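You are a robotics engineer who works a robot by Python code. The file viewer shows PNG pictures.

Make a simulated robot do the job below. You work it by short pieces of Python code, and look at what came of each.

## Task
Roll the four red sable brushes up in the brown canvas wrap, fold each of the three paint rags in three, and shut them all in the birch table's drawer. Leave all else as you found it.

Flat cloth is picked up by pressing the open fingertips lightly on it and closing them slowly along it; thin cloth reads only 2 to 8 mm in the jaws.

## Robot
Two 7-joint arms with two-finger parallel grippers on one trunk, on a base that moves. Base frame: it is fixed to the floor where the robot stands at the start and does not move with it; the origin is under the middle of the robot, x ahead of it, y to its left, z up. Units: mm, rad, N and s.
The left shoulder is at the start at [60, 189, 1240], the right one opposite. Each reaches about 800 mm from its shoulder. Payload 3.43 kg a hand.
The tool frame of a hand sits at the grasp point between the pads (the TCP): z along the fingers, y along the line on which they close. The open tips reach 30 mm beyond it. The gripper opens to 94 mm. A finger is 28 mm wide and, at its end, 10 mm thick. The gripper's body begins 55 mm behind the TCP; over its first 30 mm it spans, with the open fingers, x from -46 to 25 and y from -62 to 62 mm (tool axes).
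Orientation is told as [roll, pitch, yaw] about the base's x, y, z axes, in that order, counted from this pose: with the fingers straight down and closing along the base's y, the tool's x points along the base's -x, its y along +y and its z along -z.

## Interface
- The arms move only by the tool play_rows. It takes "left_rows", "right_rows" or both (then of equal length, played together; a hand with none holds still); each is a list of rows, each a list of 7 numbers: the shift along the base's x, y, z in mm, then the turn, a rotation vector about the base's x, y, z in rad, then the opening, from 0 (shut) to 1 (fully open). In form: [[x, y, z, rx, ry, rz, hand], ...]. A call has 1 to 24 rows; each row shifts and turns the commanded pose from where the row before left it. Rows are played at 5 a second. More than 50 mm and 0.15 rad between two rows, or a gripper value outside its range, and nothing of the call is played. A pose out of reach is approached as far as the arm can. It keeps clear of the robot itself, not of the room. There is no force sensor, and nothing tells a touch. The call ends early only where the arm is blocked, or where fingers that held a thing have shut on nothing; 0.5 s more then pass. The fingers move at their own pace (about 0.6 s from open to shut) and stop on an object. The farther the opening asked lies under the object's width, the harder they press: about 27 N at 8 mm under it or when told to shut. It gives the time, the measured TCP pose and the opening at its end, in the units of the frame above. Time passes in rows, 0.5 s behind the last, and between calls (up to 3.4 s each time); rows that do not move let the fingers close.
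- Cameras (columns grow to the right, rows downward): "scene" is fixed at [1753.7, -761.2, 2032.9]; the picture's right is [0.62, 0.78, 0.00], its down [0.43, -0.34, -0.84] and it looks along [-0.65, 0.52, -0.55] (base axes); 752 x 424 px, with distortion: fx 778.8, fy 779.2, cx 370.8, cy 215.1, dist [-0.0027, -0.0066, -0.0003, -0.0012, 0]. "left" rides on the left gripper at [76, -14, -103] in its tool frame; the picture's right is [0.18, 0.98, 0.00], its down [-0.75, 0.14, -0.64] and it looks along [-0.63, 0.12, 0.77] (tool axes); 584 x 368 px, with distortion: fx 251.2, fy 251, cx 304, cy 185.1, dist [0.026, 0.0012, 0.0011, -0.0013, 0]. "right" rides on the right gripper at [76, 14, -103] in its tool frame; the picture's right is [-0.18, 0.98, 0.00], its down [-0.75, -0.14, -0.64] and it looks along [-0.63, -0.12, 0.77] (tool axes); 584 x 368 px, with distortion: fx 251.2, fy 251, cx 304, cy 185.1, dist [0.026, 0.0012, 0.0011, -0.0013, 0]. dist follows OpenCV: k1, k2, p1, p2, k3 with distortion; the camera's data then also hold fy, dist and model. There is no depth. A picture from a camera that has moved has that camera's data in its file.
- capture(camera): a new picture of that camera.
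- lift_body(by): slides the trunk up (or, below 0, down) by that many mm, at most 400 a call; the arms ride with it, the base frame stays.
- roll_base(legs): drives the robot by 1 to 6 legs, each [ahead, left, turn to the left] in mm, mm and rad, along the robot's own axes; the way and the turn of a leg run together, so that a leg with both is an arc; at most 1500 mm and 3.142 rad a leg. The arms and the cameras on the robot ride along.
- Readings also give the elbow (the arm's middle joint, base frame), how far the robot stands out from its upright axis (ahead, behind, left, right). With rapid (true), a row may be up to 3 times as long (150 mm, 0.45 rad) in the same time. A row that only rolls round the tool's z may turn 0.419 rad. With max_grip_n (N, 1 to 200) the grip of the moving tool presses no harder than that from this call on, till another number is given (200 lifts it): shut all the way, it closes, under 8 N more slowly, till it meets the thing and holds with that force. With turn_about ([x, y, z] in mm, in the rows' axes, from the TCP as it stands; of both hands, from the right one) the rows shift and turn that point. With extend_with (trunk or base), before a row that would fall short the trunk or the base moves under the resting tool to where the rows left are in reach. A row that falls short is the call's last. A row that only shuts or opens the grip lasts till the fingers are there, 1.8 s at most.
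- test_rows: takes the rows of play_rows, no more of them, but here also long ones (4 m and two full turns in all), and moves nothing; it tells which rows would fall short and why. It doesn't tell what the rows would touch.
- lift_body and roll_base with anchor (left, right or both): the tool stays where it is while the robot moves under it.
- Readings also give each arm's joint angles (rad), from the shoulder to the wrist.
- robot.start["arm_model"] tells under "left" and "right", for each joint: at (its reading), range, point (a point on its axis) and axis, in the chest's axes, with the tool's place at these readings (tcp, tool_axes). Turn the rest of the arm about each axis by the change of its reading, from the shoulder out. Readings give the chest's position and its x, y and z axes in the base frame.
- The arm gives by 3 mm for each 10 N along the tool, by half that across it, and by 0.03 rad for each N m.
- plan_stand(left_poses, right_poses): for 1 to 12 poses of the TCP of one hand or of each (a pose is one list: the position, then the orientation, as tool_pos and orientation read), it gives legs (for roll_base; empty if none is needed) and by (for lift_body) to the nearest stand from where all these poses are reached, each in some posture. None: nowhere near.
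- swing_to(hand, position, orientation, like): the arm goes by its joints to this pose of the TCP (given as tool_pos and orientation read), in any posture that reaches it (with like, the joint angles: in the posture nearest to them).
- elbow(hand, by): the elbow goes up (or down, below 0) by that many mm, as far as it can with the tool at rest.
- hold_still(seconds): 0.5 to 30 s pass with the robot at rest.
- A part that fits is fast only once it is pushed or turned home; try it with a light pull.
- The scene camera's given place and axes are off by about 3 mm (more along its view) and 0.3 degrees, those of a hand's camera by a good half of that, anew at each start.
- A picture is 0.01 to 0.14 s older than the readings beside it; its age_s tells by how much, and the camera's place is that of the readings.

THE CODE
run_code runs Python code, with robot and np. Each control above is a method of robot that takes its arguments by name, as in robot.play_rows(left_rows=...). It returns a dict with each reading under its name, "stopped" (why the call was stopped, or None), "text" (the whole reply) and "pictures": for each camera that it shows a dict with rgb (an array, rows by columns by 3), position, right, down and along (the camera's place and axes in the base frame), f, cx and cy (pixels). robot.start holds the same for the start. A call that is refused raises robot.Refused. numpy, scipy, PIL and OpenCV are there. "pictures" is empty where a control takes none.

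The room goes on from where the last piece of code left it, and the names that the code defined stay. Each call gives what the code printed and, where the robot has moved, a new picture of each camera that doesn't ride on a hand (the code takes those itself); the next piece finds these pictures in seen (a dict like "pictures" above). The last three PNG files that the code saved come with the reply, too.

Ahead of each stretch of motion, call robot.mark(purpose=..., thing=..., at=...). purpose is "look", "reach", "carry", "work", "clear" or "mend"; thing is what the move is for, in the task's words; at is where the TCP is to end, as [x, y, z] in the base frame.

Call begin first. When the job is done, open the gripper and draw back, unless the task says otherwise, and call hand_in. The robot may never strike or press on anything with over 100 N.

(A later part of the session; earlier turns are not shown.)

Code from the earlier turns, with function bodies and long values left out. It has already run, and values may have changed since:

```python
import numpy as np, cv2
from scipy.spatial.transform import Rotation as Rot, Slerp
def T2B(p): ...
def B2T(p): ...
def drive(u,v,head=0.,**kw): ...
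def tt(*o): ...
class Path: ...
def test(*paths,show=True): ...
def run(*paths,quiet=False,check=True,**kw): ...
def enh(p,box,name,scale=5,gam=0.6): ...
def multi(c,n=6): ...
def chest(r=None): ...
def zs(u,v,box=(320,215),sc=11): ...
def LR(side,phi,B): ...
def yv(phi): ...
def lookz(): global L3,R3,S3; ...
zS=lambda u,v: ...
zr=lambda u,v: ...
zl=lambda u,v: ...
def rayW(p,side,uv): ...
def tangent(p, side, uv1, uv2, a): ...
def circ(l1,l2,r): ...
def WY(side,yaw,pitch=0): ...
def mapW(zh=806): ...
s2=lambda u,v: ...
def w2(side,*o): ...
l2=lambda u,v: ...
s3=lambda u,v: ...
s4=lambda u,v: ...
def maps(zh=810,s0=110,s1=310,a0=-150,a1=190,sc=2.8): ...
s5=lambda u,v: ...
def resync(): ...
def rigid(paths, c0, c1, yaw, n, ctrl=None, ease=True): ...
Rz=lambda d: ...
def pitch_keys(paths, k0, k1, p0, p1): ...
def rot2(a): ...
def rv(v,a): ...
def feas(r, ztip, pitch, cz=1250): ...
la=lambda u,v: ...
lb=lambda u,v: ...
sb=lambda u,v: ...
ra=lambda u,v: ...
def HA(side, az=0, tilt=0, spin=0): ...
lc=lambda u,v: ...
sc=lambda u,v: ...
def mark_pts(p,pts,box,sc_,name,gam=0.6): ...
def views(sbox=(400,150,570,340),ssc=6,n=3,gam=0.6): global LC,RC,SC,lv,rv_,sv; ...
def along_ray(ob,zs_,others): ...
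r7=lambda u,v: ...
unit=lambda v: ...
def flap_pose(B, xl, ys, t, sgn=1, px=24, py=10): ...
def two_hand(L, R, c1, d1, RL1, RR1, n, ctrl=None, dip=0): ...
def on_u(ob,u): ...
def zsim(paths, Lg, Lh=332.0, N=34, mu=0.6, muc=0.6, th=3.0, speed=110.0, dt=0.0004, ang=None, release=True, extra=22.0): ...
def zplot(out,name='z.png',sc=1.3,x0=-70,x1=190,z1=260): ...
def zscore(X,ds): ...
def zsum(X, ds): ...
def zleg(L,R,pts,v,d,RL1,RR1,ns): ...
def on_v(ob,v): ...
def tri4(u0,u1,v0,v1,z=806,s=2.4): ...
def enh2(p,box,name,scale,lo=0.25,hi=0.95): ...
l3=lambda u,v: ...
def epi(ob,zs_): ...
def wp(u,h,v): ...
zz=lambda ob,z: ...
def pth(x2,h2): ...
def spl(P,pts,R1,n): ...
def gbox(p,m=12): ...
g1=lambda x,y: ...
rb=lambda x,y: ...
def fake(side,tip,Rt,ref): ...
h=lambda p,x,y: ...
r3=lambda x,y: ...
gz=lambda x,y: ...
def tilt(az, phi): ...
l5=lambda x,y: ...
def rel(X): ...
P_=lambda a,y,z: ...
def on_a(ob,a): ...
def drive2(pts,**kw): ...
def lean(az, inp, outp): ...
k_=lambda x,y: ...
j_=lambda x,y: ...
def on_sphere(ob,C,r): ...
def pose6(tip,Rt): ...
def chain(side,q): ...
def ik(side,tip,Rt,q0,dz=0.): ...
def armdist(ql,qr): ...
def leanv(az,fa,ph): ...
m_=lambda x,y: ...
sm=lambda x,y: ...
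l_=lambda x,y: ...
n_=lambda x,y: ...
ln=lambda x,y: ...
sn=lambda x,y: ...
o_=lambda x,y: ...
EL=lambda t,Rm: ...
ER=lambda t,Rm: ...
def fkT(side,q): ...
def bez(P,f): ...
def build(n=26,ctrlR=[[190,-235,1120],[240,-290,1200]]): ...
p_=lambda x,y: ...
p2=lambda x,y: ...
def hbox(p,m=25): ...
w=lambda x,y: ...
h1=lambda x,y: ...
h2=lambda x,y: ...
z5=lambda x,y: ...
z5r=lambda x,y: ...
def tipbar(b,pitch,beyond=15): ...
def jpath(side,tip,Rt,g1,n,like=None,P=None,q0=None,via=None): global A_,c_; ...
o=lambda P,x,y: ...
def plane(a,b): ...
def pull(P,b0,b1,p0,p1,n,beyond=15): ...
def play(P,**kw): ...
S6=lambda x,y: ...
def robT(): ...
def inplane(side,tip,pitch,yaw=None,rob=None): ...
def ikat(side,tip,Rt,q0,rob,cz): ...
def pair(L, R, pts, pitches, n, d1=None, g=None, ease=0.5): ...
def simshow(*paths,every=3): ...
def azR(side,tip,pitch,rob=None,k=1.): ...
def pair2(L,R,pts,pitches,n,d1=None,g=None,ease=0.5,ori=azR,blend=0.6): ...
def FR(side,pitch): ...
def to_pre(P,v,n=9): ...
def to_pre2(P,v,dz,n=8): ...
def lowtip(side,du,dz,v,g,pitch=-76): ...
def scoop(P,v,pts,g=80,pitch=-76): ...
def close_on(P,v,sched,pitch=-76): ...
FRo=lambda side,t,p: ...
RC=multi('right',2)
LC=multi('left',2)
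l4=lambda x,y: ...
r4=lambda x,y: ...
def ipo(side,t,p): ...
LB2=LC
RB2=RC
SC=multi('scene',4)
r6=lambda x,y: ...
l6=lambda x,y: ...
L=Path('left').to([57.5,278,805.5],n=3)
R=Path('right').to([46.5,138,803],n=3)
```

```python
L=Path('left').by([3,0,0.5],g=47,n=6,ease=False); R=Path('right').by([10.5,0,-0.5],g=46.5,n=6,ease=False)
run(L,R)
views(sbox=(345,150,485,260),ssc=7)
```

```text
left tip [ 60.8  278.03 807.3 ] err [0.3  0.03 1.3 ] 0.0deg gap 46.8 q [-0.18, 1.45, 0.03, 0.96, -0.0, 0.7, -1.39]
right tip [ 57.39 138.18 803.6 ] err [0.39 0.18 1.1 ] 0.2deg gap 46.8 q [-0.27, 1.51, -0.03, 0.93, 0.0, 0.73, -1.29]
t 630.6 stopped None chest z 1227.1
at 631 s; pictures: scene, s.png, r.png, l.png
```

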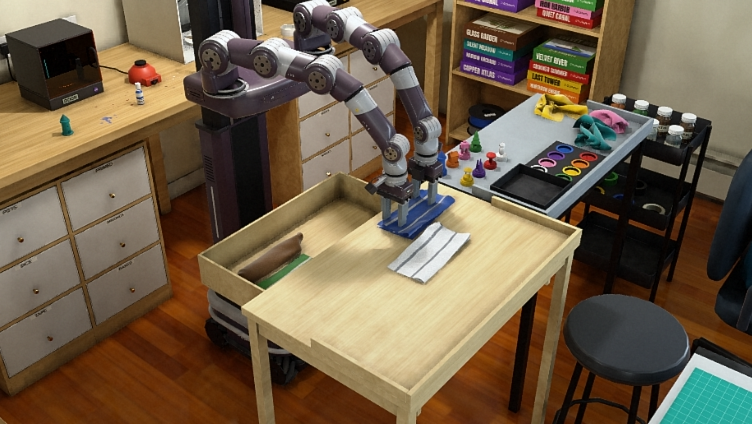

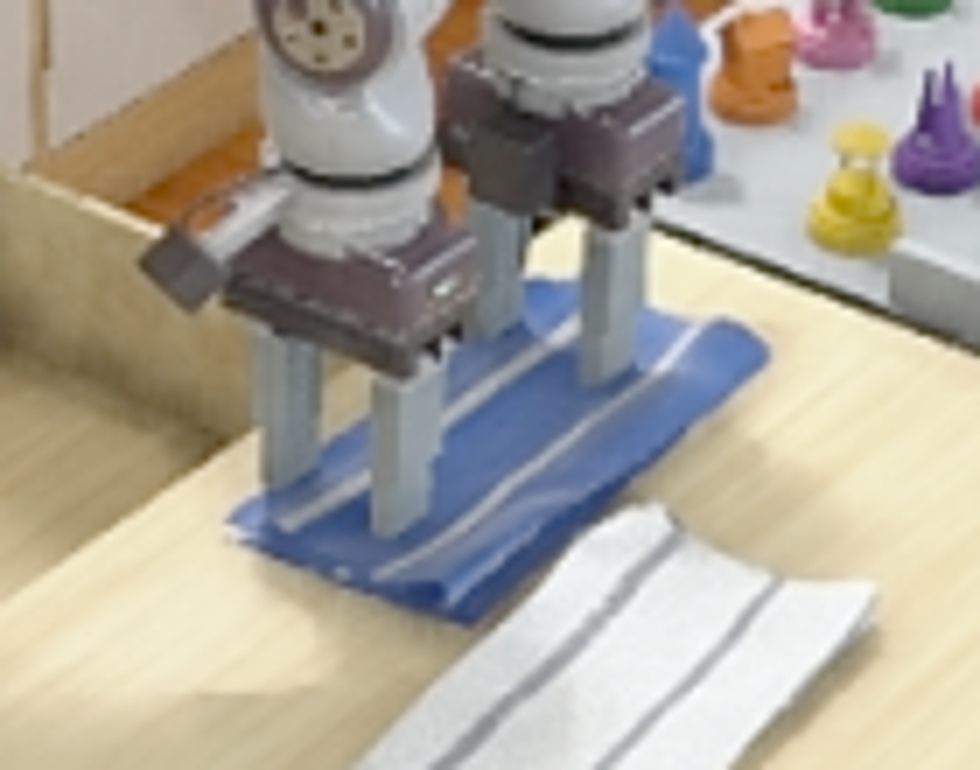

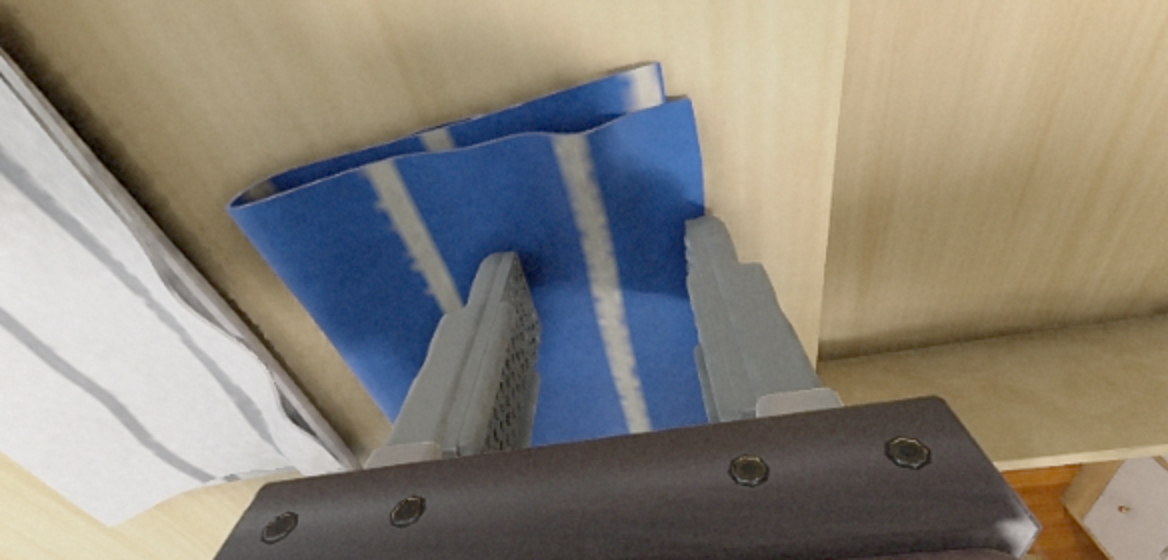

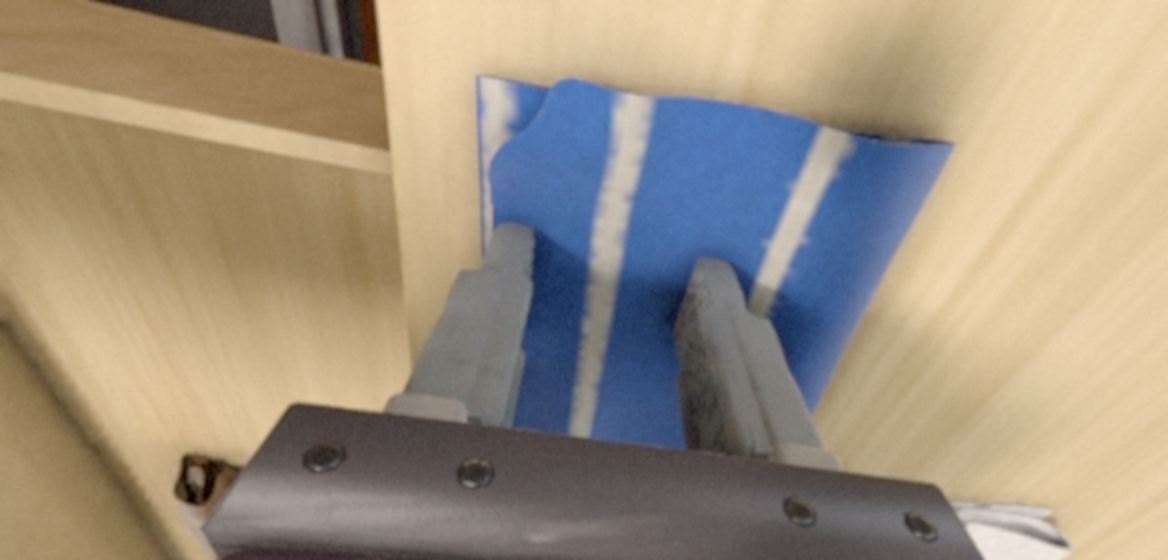

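```python
print('R fold1',zz(rv_(662,63),803),'top',zz(rv_(691,99),806),zz(rv_(705,205),806),'far',zz(rv_(229,207),808),zz(rv_(385,420),808),'edge',zz(rv_(847,5),801),zz(rv_(818,350),801))
print('L fold1',zz(lv(477,76),805),zz(lv(482,245),805),'far',zz(lv(953,143),808),zz(lv(820,400),808),'edge',zz(lv(376,5),803),zz(lv(410,360),803))
L=Path('left').by([0,0,-2],n=1); R=Path('right').by([0,0,-2.2],n=1)
c=(L.cur[0]+R.cur[0])/2
rigid([L,R],c,c+[-68,-57,0],-3.5,8)
print(L.cur[0],R.cur[0])
robot.mark(purpose='carry',thing="blue paint rag",at=T2B(L.cur[0]+[0,0,30]).tolist())
test(L,R)
```

```text
R fold1 [ 35.  86. 803.] top [ 29.  94. 806.] [ 27. 120. 806.] far [149.  98. 808.] [147. 178. 808.] edge [ -6.  83. 801.] [ -8. 180. 801.]
L fold1 [ 21. 325. 805.] [ 23. 283. 805.] far [137. 333. 808.] [144. 246. 808.] edge [ -1. 334. 803.] [ -0. 233. 803.]
[ -3.23 220.76 804.  ] [-15.27  81.24 800.3 ]
every row is in reach
at 631 s; pictures: scene
```

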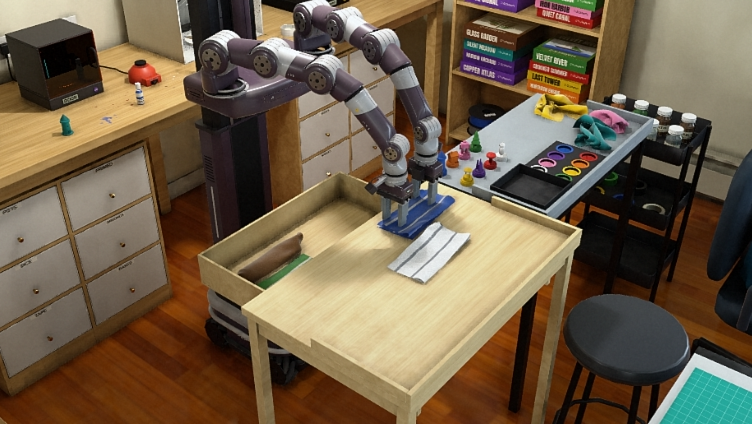

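```python
try: run(L,R)
except RuntimeError as e: print(e)
views(sbox=(310,150,470,280),ssc=6); LB4=LC; RB4=RC; SB4=SC
```

```text
left tip [ -2.24 220.69 806.3 ] err [ 0.99 -0.08  2.3 ] 0.3deg gap 47.0 q [-0.33, 1.27, 0.16, 1.22, -0.01, 0.49, -1.3]
right tip [-12.99  82.22 803.  ] err [2.28 0.98 2.7 ] 0.5deg gap 46.3 q [-0.2, 1.22, 0.17, 1.38, 0.0, 0.37, -1.31]
t 633.2 stopped None chest z 1227.2
at 633 s; pictures: scene, s.png, r.png, l.png
```

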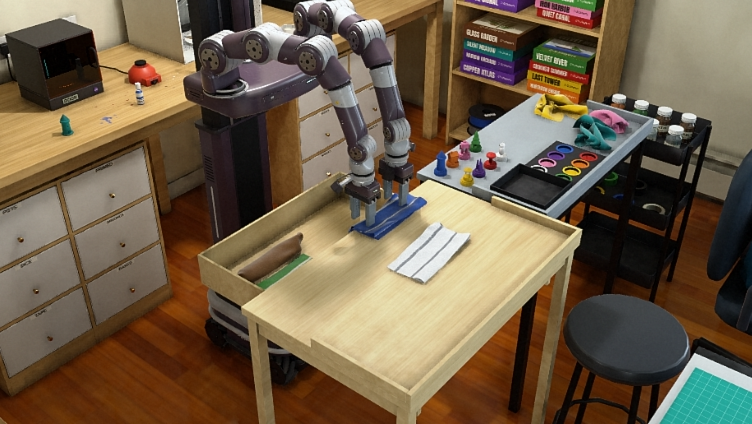

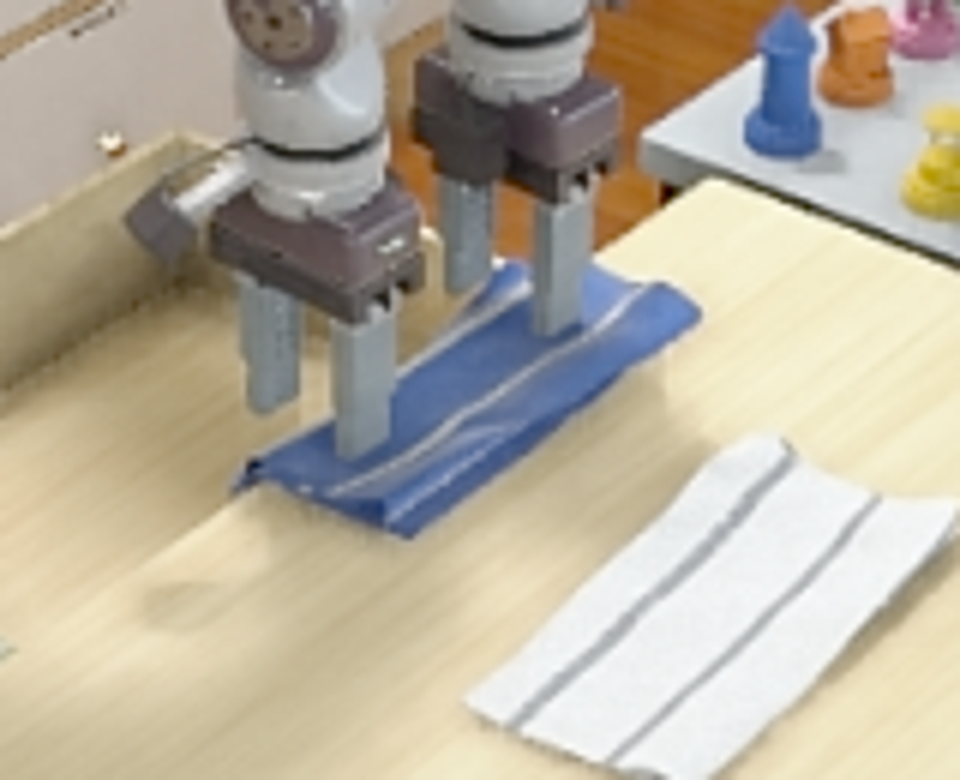

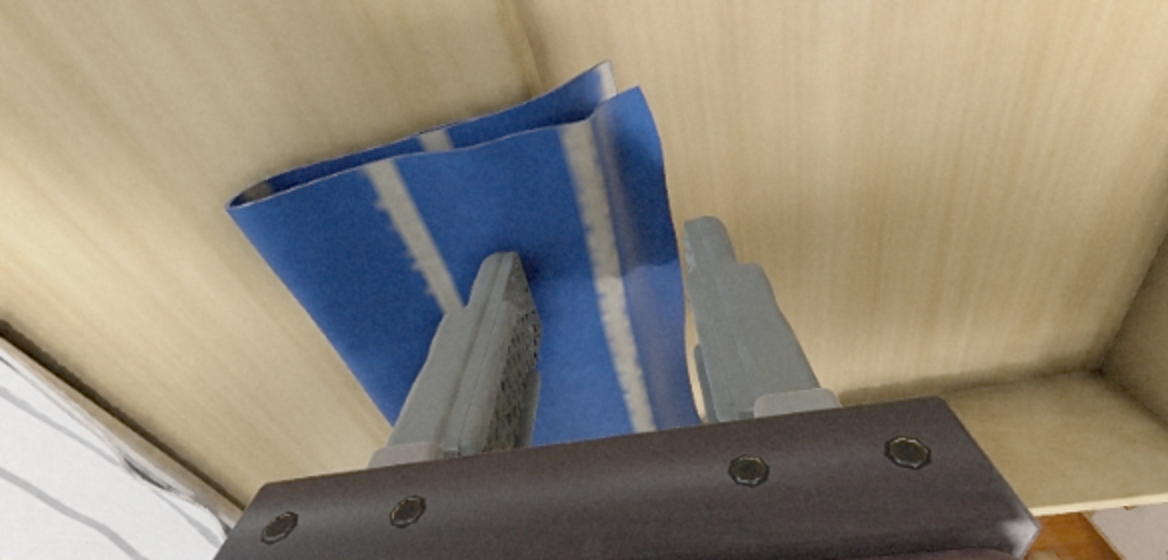

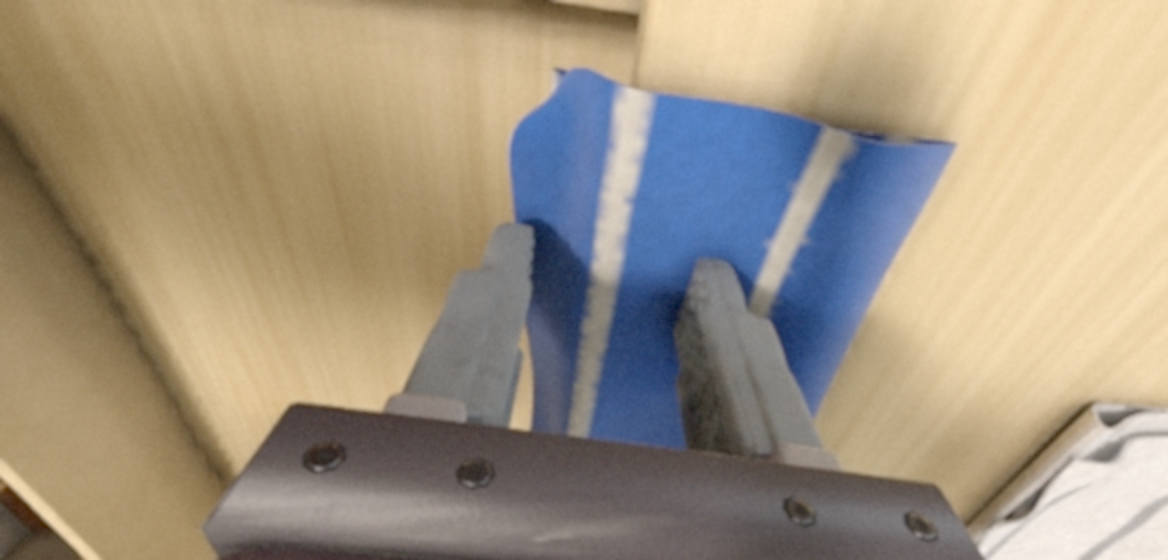

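```python
EDGE={'left':-0.5,'right':-7.5}
def mixo(side,t,p):
    # in the arm's plane while near upright, square to the table edge when flat
    w=float(np.clip((-p-22)/30,0,1)); A=inplane(side,t,p); B=FR(side,p)
    return Rot.from_rotvec(w*Rot.from_matrix(B@A.T).as_rotvec()).as_matrix()@A
L=Path('left').by([0,0,12],n=1,ease=False); R=Path('right').by([1,0,13],n=1,ease=False)
pair2(L,R,[(-18,152,840),(-42,152,847),(-62,152,828),(-58,152,800)],[0,-22,-46,-67,-76],12,d1=(7,156,2),g=80,ori=mixo,ease=0.3,blend=0.3)
simshow(L,R,every=3)
robot.mark(purpose='reach',thing="blue paint rag",at=T2B(np.array([-38,230,810])).tolist())
if test(L,R):
    try: run(L,R)
    except RuntimeError as e: print(e)
    views(sbox=(290,140,460,270),ssc=6); LB5=LC; RB5=RC; SB5=SC
```

```text
left
[[-0.32  1.24  0.16  1.24  0.    0.5  -1.31  0.  ]
 [-0.32  0.7   0.97  1.11  0.27  0.03 -1.54  0.  ]
 [-0.47  0.43  1.63  0.91  0.41 -0.66 -1.61  0.  ]
 [-0.61  0.87  1.63  0.68  0.51 -1.22 -1.55  0.  ]
 [-0.61  1.18  1.51  0.48  0.52 -1.36 -1.55  0.  ]]
right
[[ -0.2    1.19   0.17   1.39  -0.     0.39  -1.3    0.  ]
 [ -0.2    0.56   1.19   1.04  -0.6    0.02  -0.75   0.  ]
 [ -0.19   0.26   1.56   0.61  -0.64  -0.02  -0.78 174.39]
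 [  0.37   0.08   0.8    1.64  -1.01  -0.61  -0.85 392.81]
 [  0.51   0.09   0.8    1.64  -1.06  -0.79  -0.85 444.57]]
armdist 140.0
right hand would fall short: row 6, 7, 8, 9, 10, 11, 12, 13 (row 6: joint 3, 5 at its end (1 is at the shoulder); short by 11.0 mm and 0.14 rad; another posture of the arm reaches the last pose; with extend_with the robot looks for a place from which the rows are in reach)
at 633 s; pictures: scene
```

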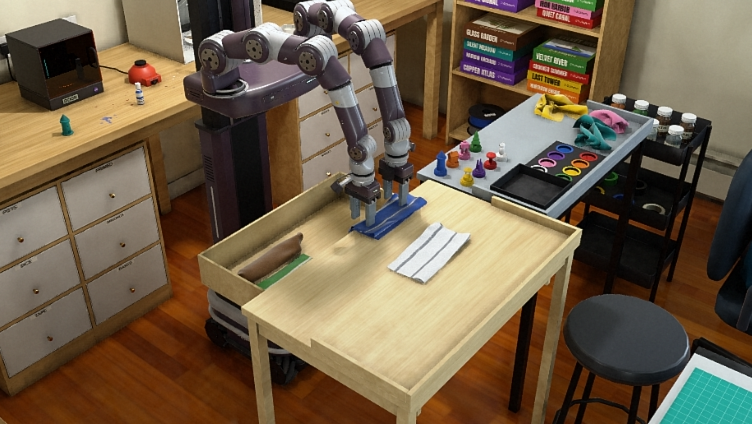

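```python
def mixo(side,t,p):
    w=float(np.clip((-p-36)/34,0,1)); A=inplane(side,t,p); B=FR(side,p)
    return Rot.from_rotvec(w*Rot.from_matrix(B@A.T).as_rotvec()).as_matrix()@A
L=Path('left').by([0,0,12],n=1,ease=False); R=Path('right').by([1,0,13],n=1,ease=False)
pair2(L,R,[(-18,152,840),(-42,152,847),(-62,152,828),(-58,152,800)],[0,-22,-46,-67,-76],13,d1=(7,156,2),g=80,ori=mixo,ease=0.3,blend=0.15)
simshow(L,R,every=2)
if test(L,R):
    try: run(L,R)
    except RuntimeError as e: print(e)
    views(sbox=(290,140,460,270),ssc=6); LB5=LC; RB5=RC; SB5=SC
```

```text
left
[[-0.32  1.16  0.21  1.34  0.01  0.34 -1.31  0.  ]
 [-0.32  0.9   0.55  1.4  -0.1  -0.03 -1.16  0.09]
 [-0.33  0.61  1.09  1.29 -0.01 -0.44 -1.24  0.  ]
 [-0.42  0.65  1.27  1.27  0.18 -0.94 -1.37  0.  ]
 [-0.56  0.89  1.34  1.07  0.41 -1.28 -1.45  0.  ]
 [-0.62  1.09  1.31  0.92  0.51 -1.4  -1.48  0.  ]
 [-0.61  1.24  1.26  0.8   0.51 -1.46 -1.49  0.  ]]
right
[[ -0.2    1.12   0.21   1.48  -0.02   0.24  -1.31   0.  ]
 [ -0.2    0.65   1.02   1.15  -0.29   0.01  -1.07   0.  ]
 [ -0.19   0.43   1.59   0.58  -0.7   -0.03  -0.67  66.41]
 [ -0.22   0.27   1.59   1.4   -0.9   -0.65  -0.44 169.26]
 [ -0.32   0.78   1.62   0.91   0.2   -1.3   -1.51   0.  ]
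 [ -0.35   1.01   1.58   0.73   0.24  -1.43  -1.53   0.  ]
 [ -0.34   1.19   1.51   0.61   0.23  -1.49  -1.53   0.  ]]
armdist 140.0
every row is in reach
Traceback (most recent call last):
  File "code371", line 8, in <module>
    try: run(L,R)
         ~~~^^^^^
  File "code32", line 15, in run
    assert kw.get('rapid') or (m<=49.9 and mr<=0.1499),(s_,m,mr)
           ^^^^^^^^^^^^^^^^^^^^^^^^^^^^^^^^^^^^^^^^^^^
AssertionError: ('left', np.float64(13.771362490200094), np.float64(0.15891751243213276))
at 633 s; pictures: scene
```

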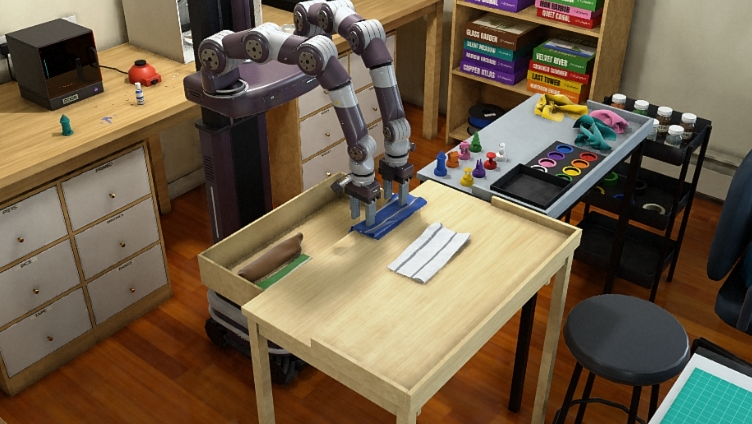

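```python
L=Path('left').by([0,0,12],n=1,ease=False); R=Path('right').by([1,0,13],n=1,ease=False)
pair2(L,R,[(-18,152,840),(-42,152,847),(-62,152,828),(-58,152,800)],[0,-22,-46,-67,-76],15,d1=(7,156,2),g=80,ori=mixo,ease=0.3,blend=0.15)
if test(L,R):
    try: run(L,R)
    except RuntimeError as e: print(e)
    views(sbox=(290,140,460,270),ssc=6); LB5=LC; RB5=RC; SB5=SC
```

```text
every row is in reach
left tip [-55.06 230.27 802.33] err [-0.56  0.27  1.33] 0.1deg gap 79.9 q [-0.62, 1.45, 0.74, 1.29, 0.51, -1.62, -1.4]
right tip [-60.36  75.31 799.8 ] err [1.14 1.31 0.8 ] 0.3deg gap 79.2 q [-0.34, 1.47, 0.79, 1.34, 0.23, -1.76, -1.46]
t 637.6 stopped None chest z 1227.3
at 638 s; pictures: scene, s.png, r.png, l.png
```

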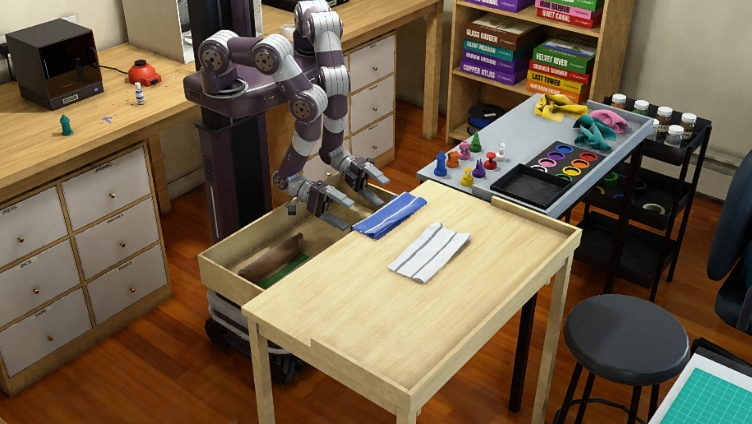

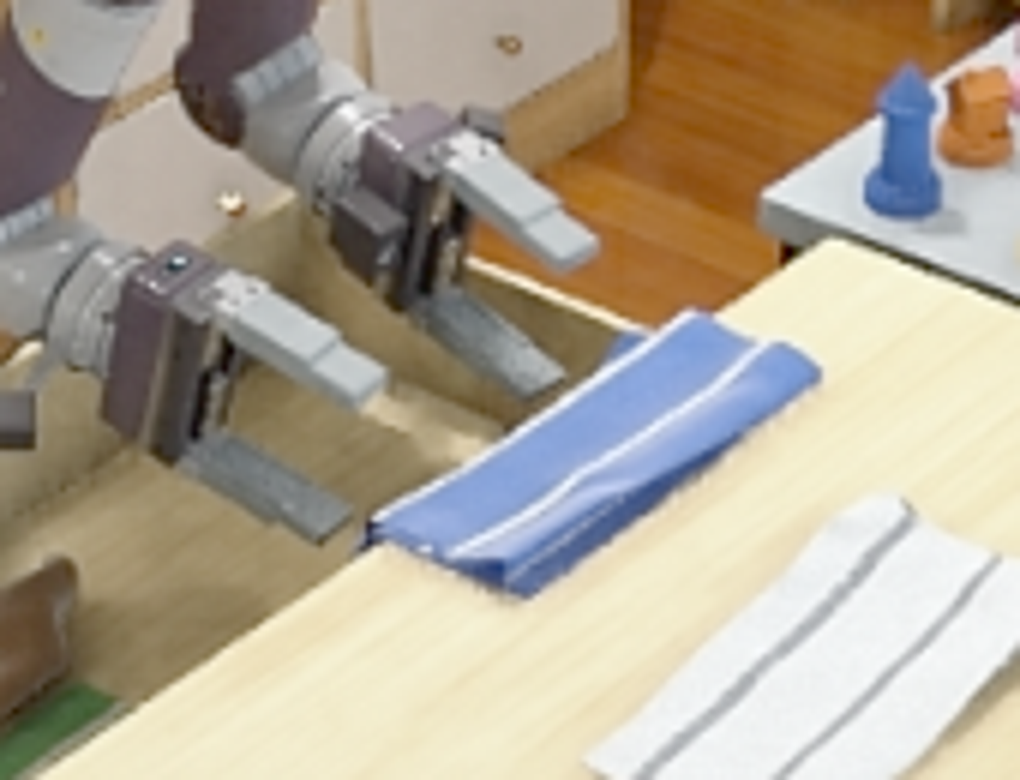

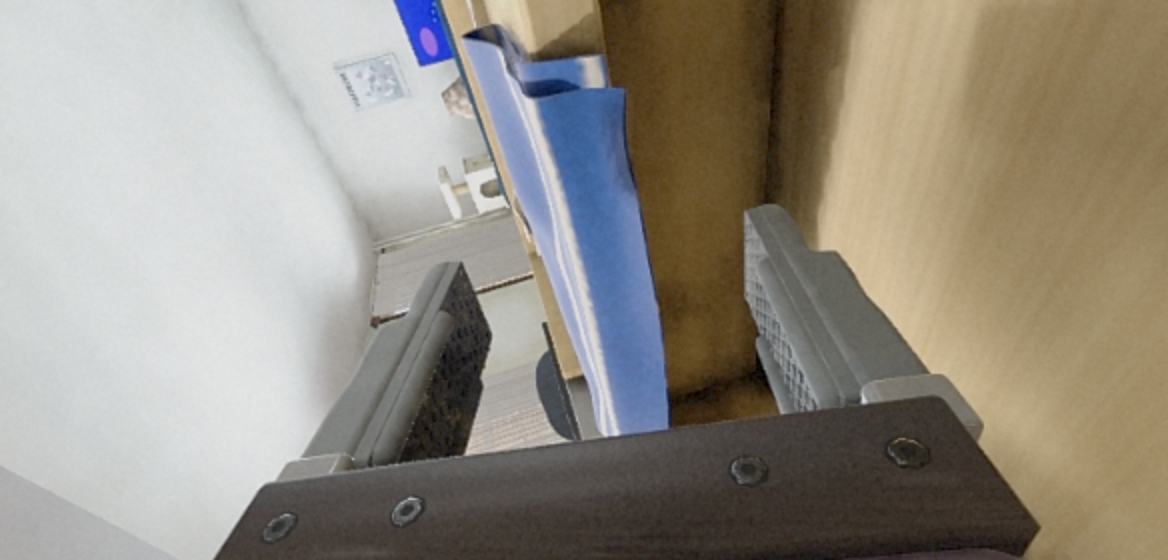

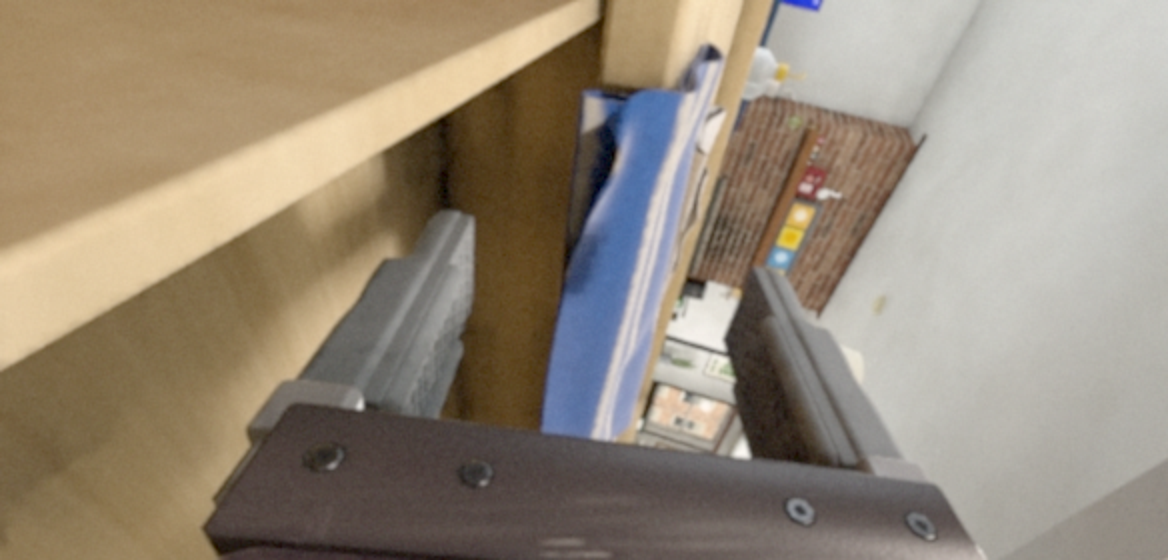

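```python
print('cams',B2T(LC['position']).round(0),B2T(RC['position']).round(0))
print('R fold1 corner',tt(rv_(604,54),(RB4,*zs(609,62,(0,0),2))),'top corner',tt(rv_(625,88),(RB4,*zs(639,86,(0,0),2))))
print('L fold1 corner',tt(lv(585,91),(LB4,*zs(555,69,(0,0),2))))
for u in (-10,-20,-30): print(u,'L edge',[on_u(lv(*p),u).round(0)[1:] for p in [(575,180),(562,290),(548,370),(541,425)]],'R edge',[on_u(rv_(*p),u).round(0)[1:] for p in [(630,160),(648,250),(663,340),(668,420)]])
print('table face L',on_u(lv(603,40),-0.5).round(0),on_u(lv(672,40),-0.5).round(0),'R',on_u(rv_(600,5),-7.5).round(0),on_u(rv_(525,5),-7.5).round(0))
```

```text
cams [-179.  318.  821.] [-186.  -13.  818.]
R fold1 corner (array([-25.86,  29.49, 782.73]), [2.2, 2.2]) top corner (array([-32.28,  37.35, 779.65]), [2.2, 2.2])
L fold1 corner (array([-22.79, 270.49, 779.92]), [0.6, 0.6])
-10 L edge [array([239., 777.]), array([190., 777.]), array([141., 774.]), array([ 98., 774.])] R edge [array([ 65., 775.]), array([104., 773.]), array([156., 771.]), array([219., 773.])]
-20 L edge [array([243., 779.]), array([198., 779.]), array([152., 777.]), array([111., 777.])] R edge [array([ 61., 778.]), array([ 97., 775.]), array([147., 773.]), array([205., 776.])]
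-30 L edge [array([248., 782.]), array([205., 782.]), array([162., 780.]), array([124., 779.])] R edge [array([ 56., 780.]), array([ 91., 778.]), array([137., 776.]), array([192., 778.])]
table face L [ -0. 280. 778.] [ -0. 284. 799.] R [ -8.  19. 777.] [ -8.  15. 799.]
at 638 s; pictures: none, as the robot has not moved
```

```python
pts=[(-5,-37,4),(-5,-28,1),(-6,-21,1)]
sched=[(-7,-16,66),(-7,-11,52),(-7,-7,38),(-7,-4,24),(-7,-2,10),(-7,-2,0)]
L=close_on(scoop(Path('left'),229,pts),229,sched).grip(0,1); R=close_on(scoop(Path('right'),74,pts),74,sched).grip(0,1)
if test(L,R):
    try: run(L,R,max_grip_n=18)
    except RuntimeError as e: print(e)
    views(sbox=(290,140,460,270),ssc=6); LB6=LC; RB6=RC; SB6=SC
```

```text
every row is in reach
left tip [ -6.87 229.25 803.54] err [-0.1   0.31  0.63] 0.3deg gap 19.9 q [-0.51, 1.45, 0.68, 1.24, 0.4, -1.52, -1.48]
right tip [-13.28  75.73 801.5 ] err [0.5  1.65 0.59] 0.3deg gap 19.2 q [-0.27, 1.46, 0.72, 1.28, 0.16, -1.64, -1.51]
t 640.8 stopped None chest z 1227.3
at 642 s; pictures: scene, s.png, r.png, l.png
```

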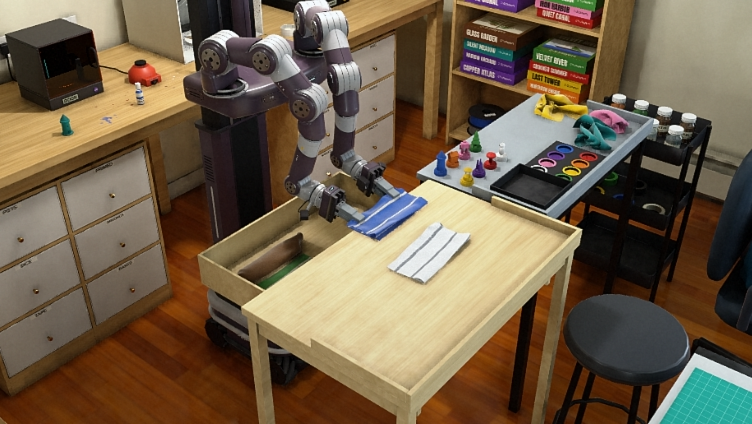

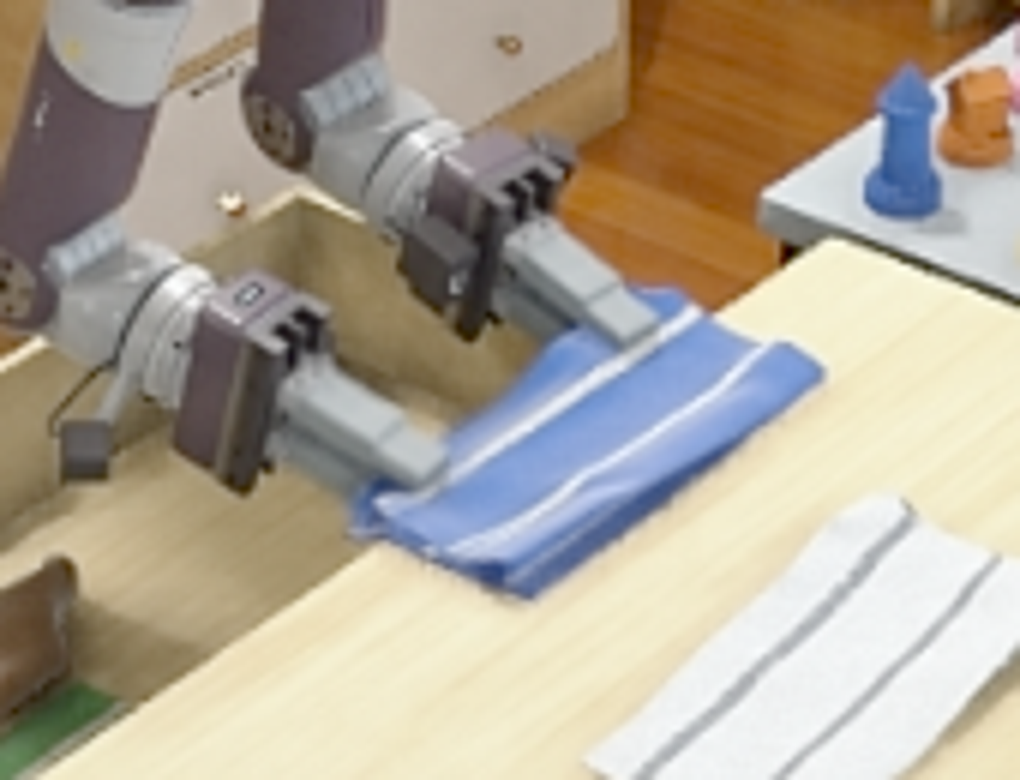

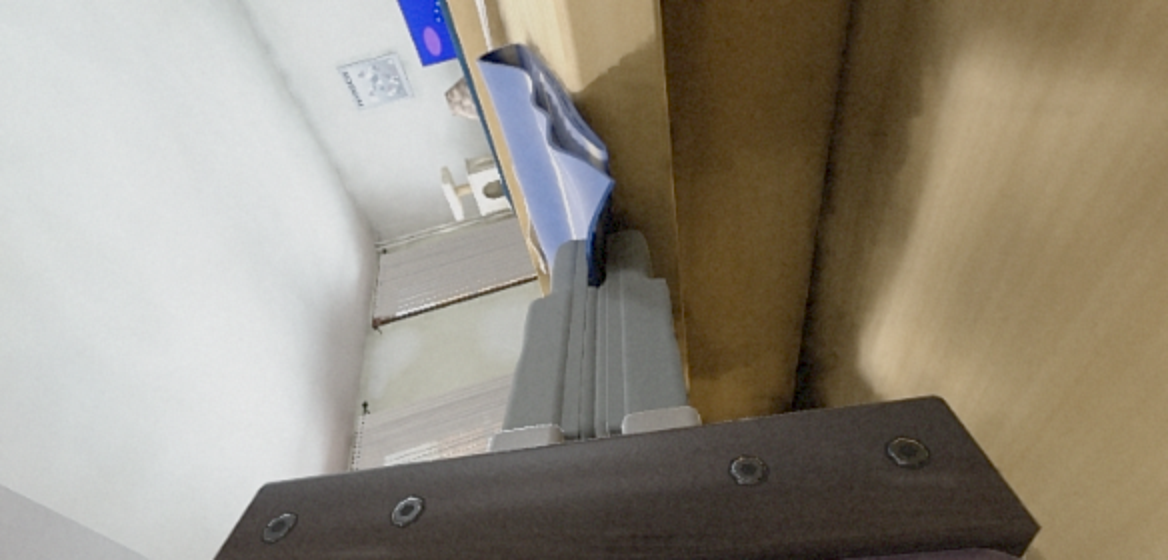

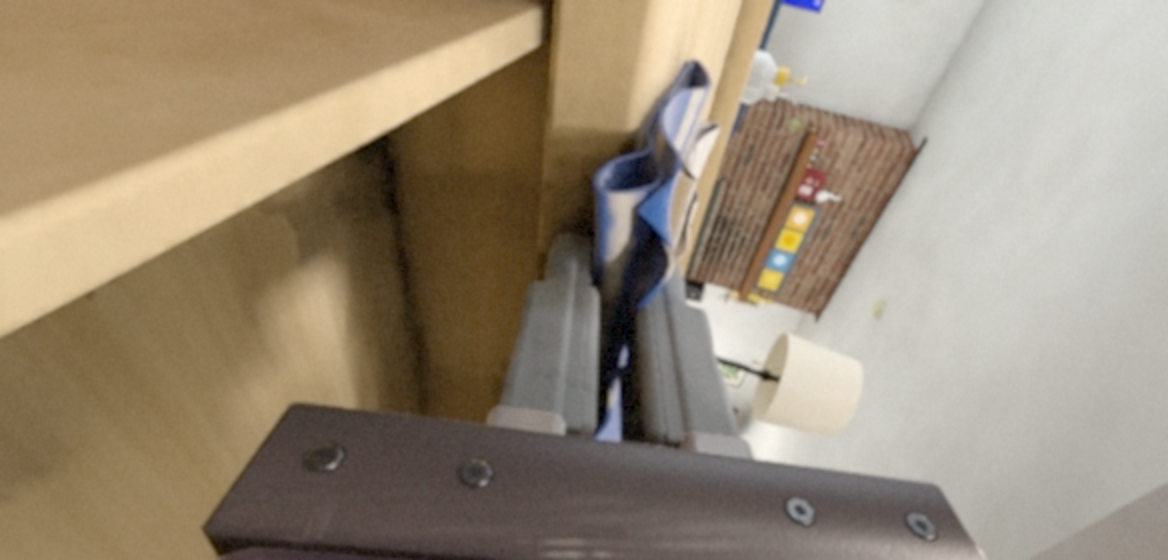

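```python
L=Path('left').grip(0,1); R=Path('right').grip(0,1)
try: run(L,R)
except RuntimeError as e: print(e)
def flip_paths(pe=14):
    L=Path('left'); R=Path('right'); c=(L.cur[0]+R.cur[0])/2; d=L.cur[0]-R.cur[0]
    pair2(L,R,[c+[-8,0,40],c+[-28,0,70],c+[-75,0,72],[-160,c[1],848],[-225,c[1],815],[-252,c[1],795]],[-76,-62,-50,-38,-20,-6,0],22,d1=d+[0,-2,0],ori=mixo,blend=0.2)
    n1=len(L.k)
    pair2(L,R,[[-250,c[1],772],[-232,c[1],760],[-205,c[1],735],[-183,c[1],710],[-170,c[1],695],[-135,c[1],720]],[0,0,3,7,11,pe,pe],14,ori=mixo)
    return L,R,n1
L,R,n1=flip_paths(); test(L,R); simshow(L,R,every=4)
enh(LC,(270,20,380,190),'l.png',6,gam=0.5); enh(RC,(230,10,340,180),'r.png',6,gam=0.5)
```

```text
left tip [ -7.29 229.1  803.6 ] err [-0.52  0.16  0.69] 0.3deg gap 13.9 q [-0.51, 1.45, 0.68, 1.23, 0.4, -1.53, -1.48]
right tip [-12.65  75.69 802.09] err [1.13 1.62 1.18] 0.3deg gap 3.4 q [-0.27, 1.45, 0.72, 1.28, 0.16, -1.64, -1.52]
t 642.5 stopped None chest z 1227.3
every row is in reach
left
[[-0.45  1.1   0.71  1.56  0.27 -1.29 -1.42  0.  ]
 [-0.38  0.79  0.67  1.87  0.07 -0.94 -1.28  0.  ]
 [-0.41  0.74  0.64  1.97 -0.01 -0.68 -1.16  0.  ]
 [-0.49  0.78  0.61  1.98 -0.01 -0.46 -1.08  0.  ]
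 [-0.58  0.87  0.6   1.93 -0.   -0.31 -0.99  0.  ]
 [-0.61  0.98  0.6   1.85 -0.   -0.28 -0.96  0.  ]
 [-0.53  1.21  0.37  1.69 -0.07 -0.02 -0.98  0.  ]
 [-0.43  1.58 -0.22  1.92 -0.7   0.07 -0.44 60.68]
 [-0.42  1.58 -0.22  1.92 -0.71  0.06 -0.44 82.78]]
right
[[-0.24  1.11  0.74  1.62  0.11 -1.4  -1.49  0.  ]
 [-0.23  0.8   0.68  1.94  0.04 -1.04 -1.4   0.  ]
 [-0.26  0.75  0.65  2.05  0.01 -0.78 -1.32  0.  ]
 [-0.31  0.8   0.63  2.06  0.01 -0.58 -1.26  0.  ]
 [-0.37  0.89  0.62  2.02  0.01 -0.44 -1.2   0.  ]
 [-0.4   0.99  0.63  1.94  0.   -0.42 -1.17  0.  ]
 [-0.33  1.15  0.49  1.71  0.01 -0.11 -1.24  0.  ]
 [-0.28  1.43  0.29  1.41  0.    0.26 -1.28  0.  ]
 [-0.25  1.39  0.24  1.39 -0.    0.37 -1.31  0.  ]]
armdist 96.0
at 643 s; pictures: scene, l.png, r.png
```

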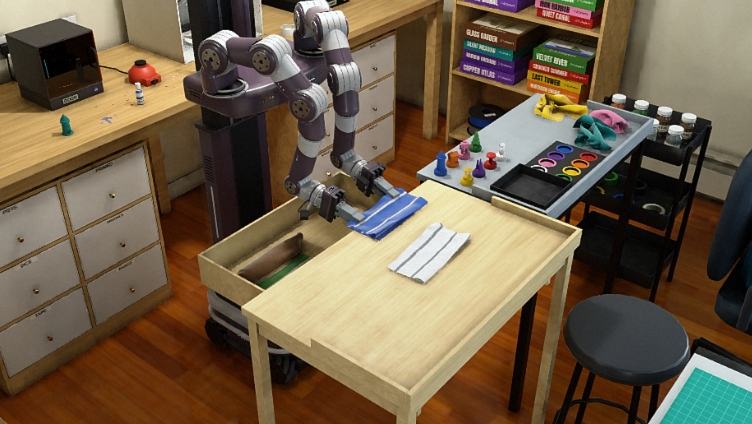

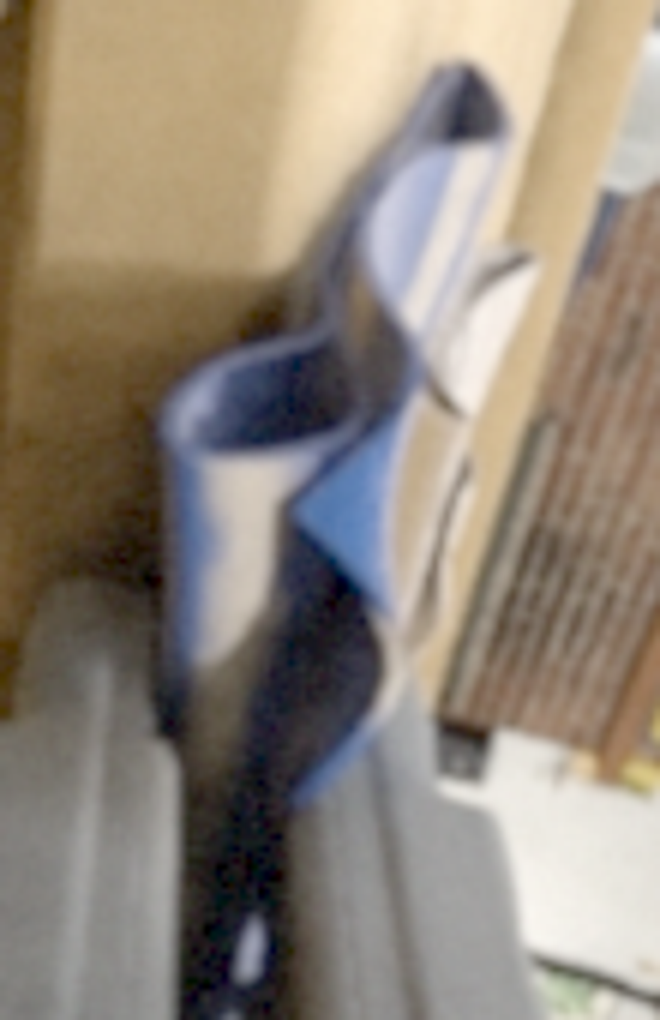

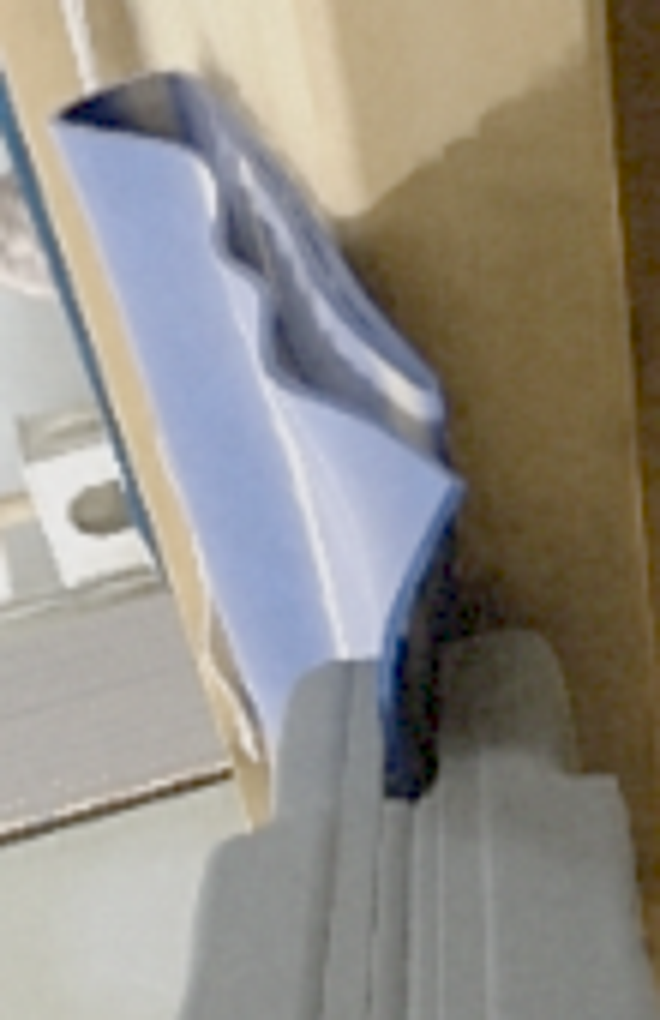

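```python
robot.mark(purpose='carry',thing="blue paint rag",at=T2B(np.array([-165,229,725])).tolist())
L.k=L.k[:n1]; R.k=R.k[:n1]
try: run(L,R)
except RuntimeError as e: print(e)
views(sbox=(240,120,410,270),ssc=6)
RC=multi('right',1); LC=multi('left',1); LB7=LC; RB7=RC; SB7=SC
enh(RC,(0,0,584,260),'r.png',2,gam=0.5); enh(LC,(0,0,584,260),'l.png',2,gam=0.5)
```

```text
left tip [-248.18  228.22  796.7 ] err [0.32 0.28 0.7 ] 0.2deg gap 11.8 q [-0.61, 0.83, 0.73, 1.81, -0.01, -0.24, -0.95]
right tip [-254.78   76.69  794.2 ] err [0.72 1.61 0.2 ] 0.3deg gap 3.1 q [-0.4, 0.91, 0.65, 1.97, 0.0, -0.4, -1.16]
t 647.7 stopped None chest z 1229.0
at 649 s; pictures: scene, s.png, r.png, l.png
```

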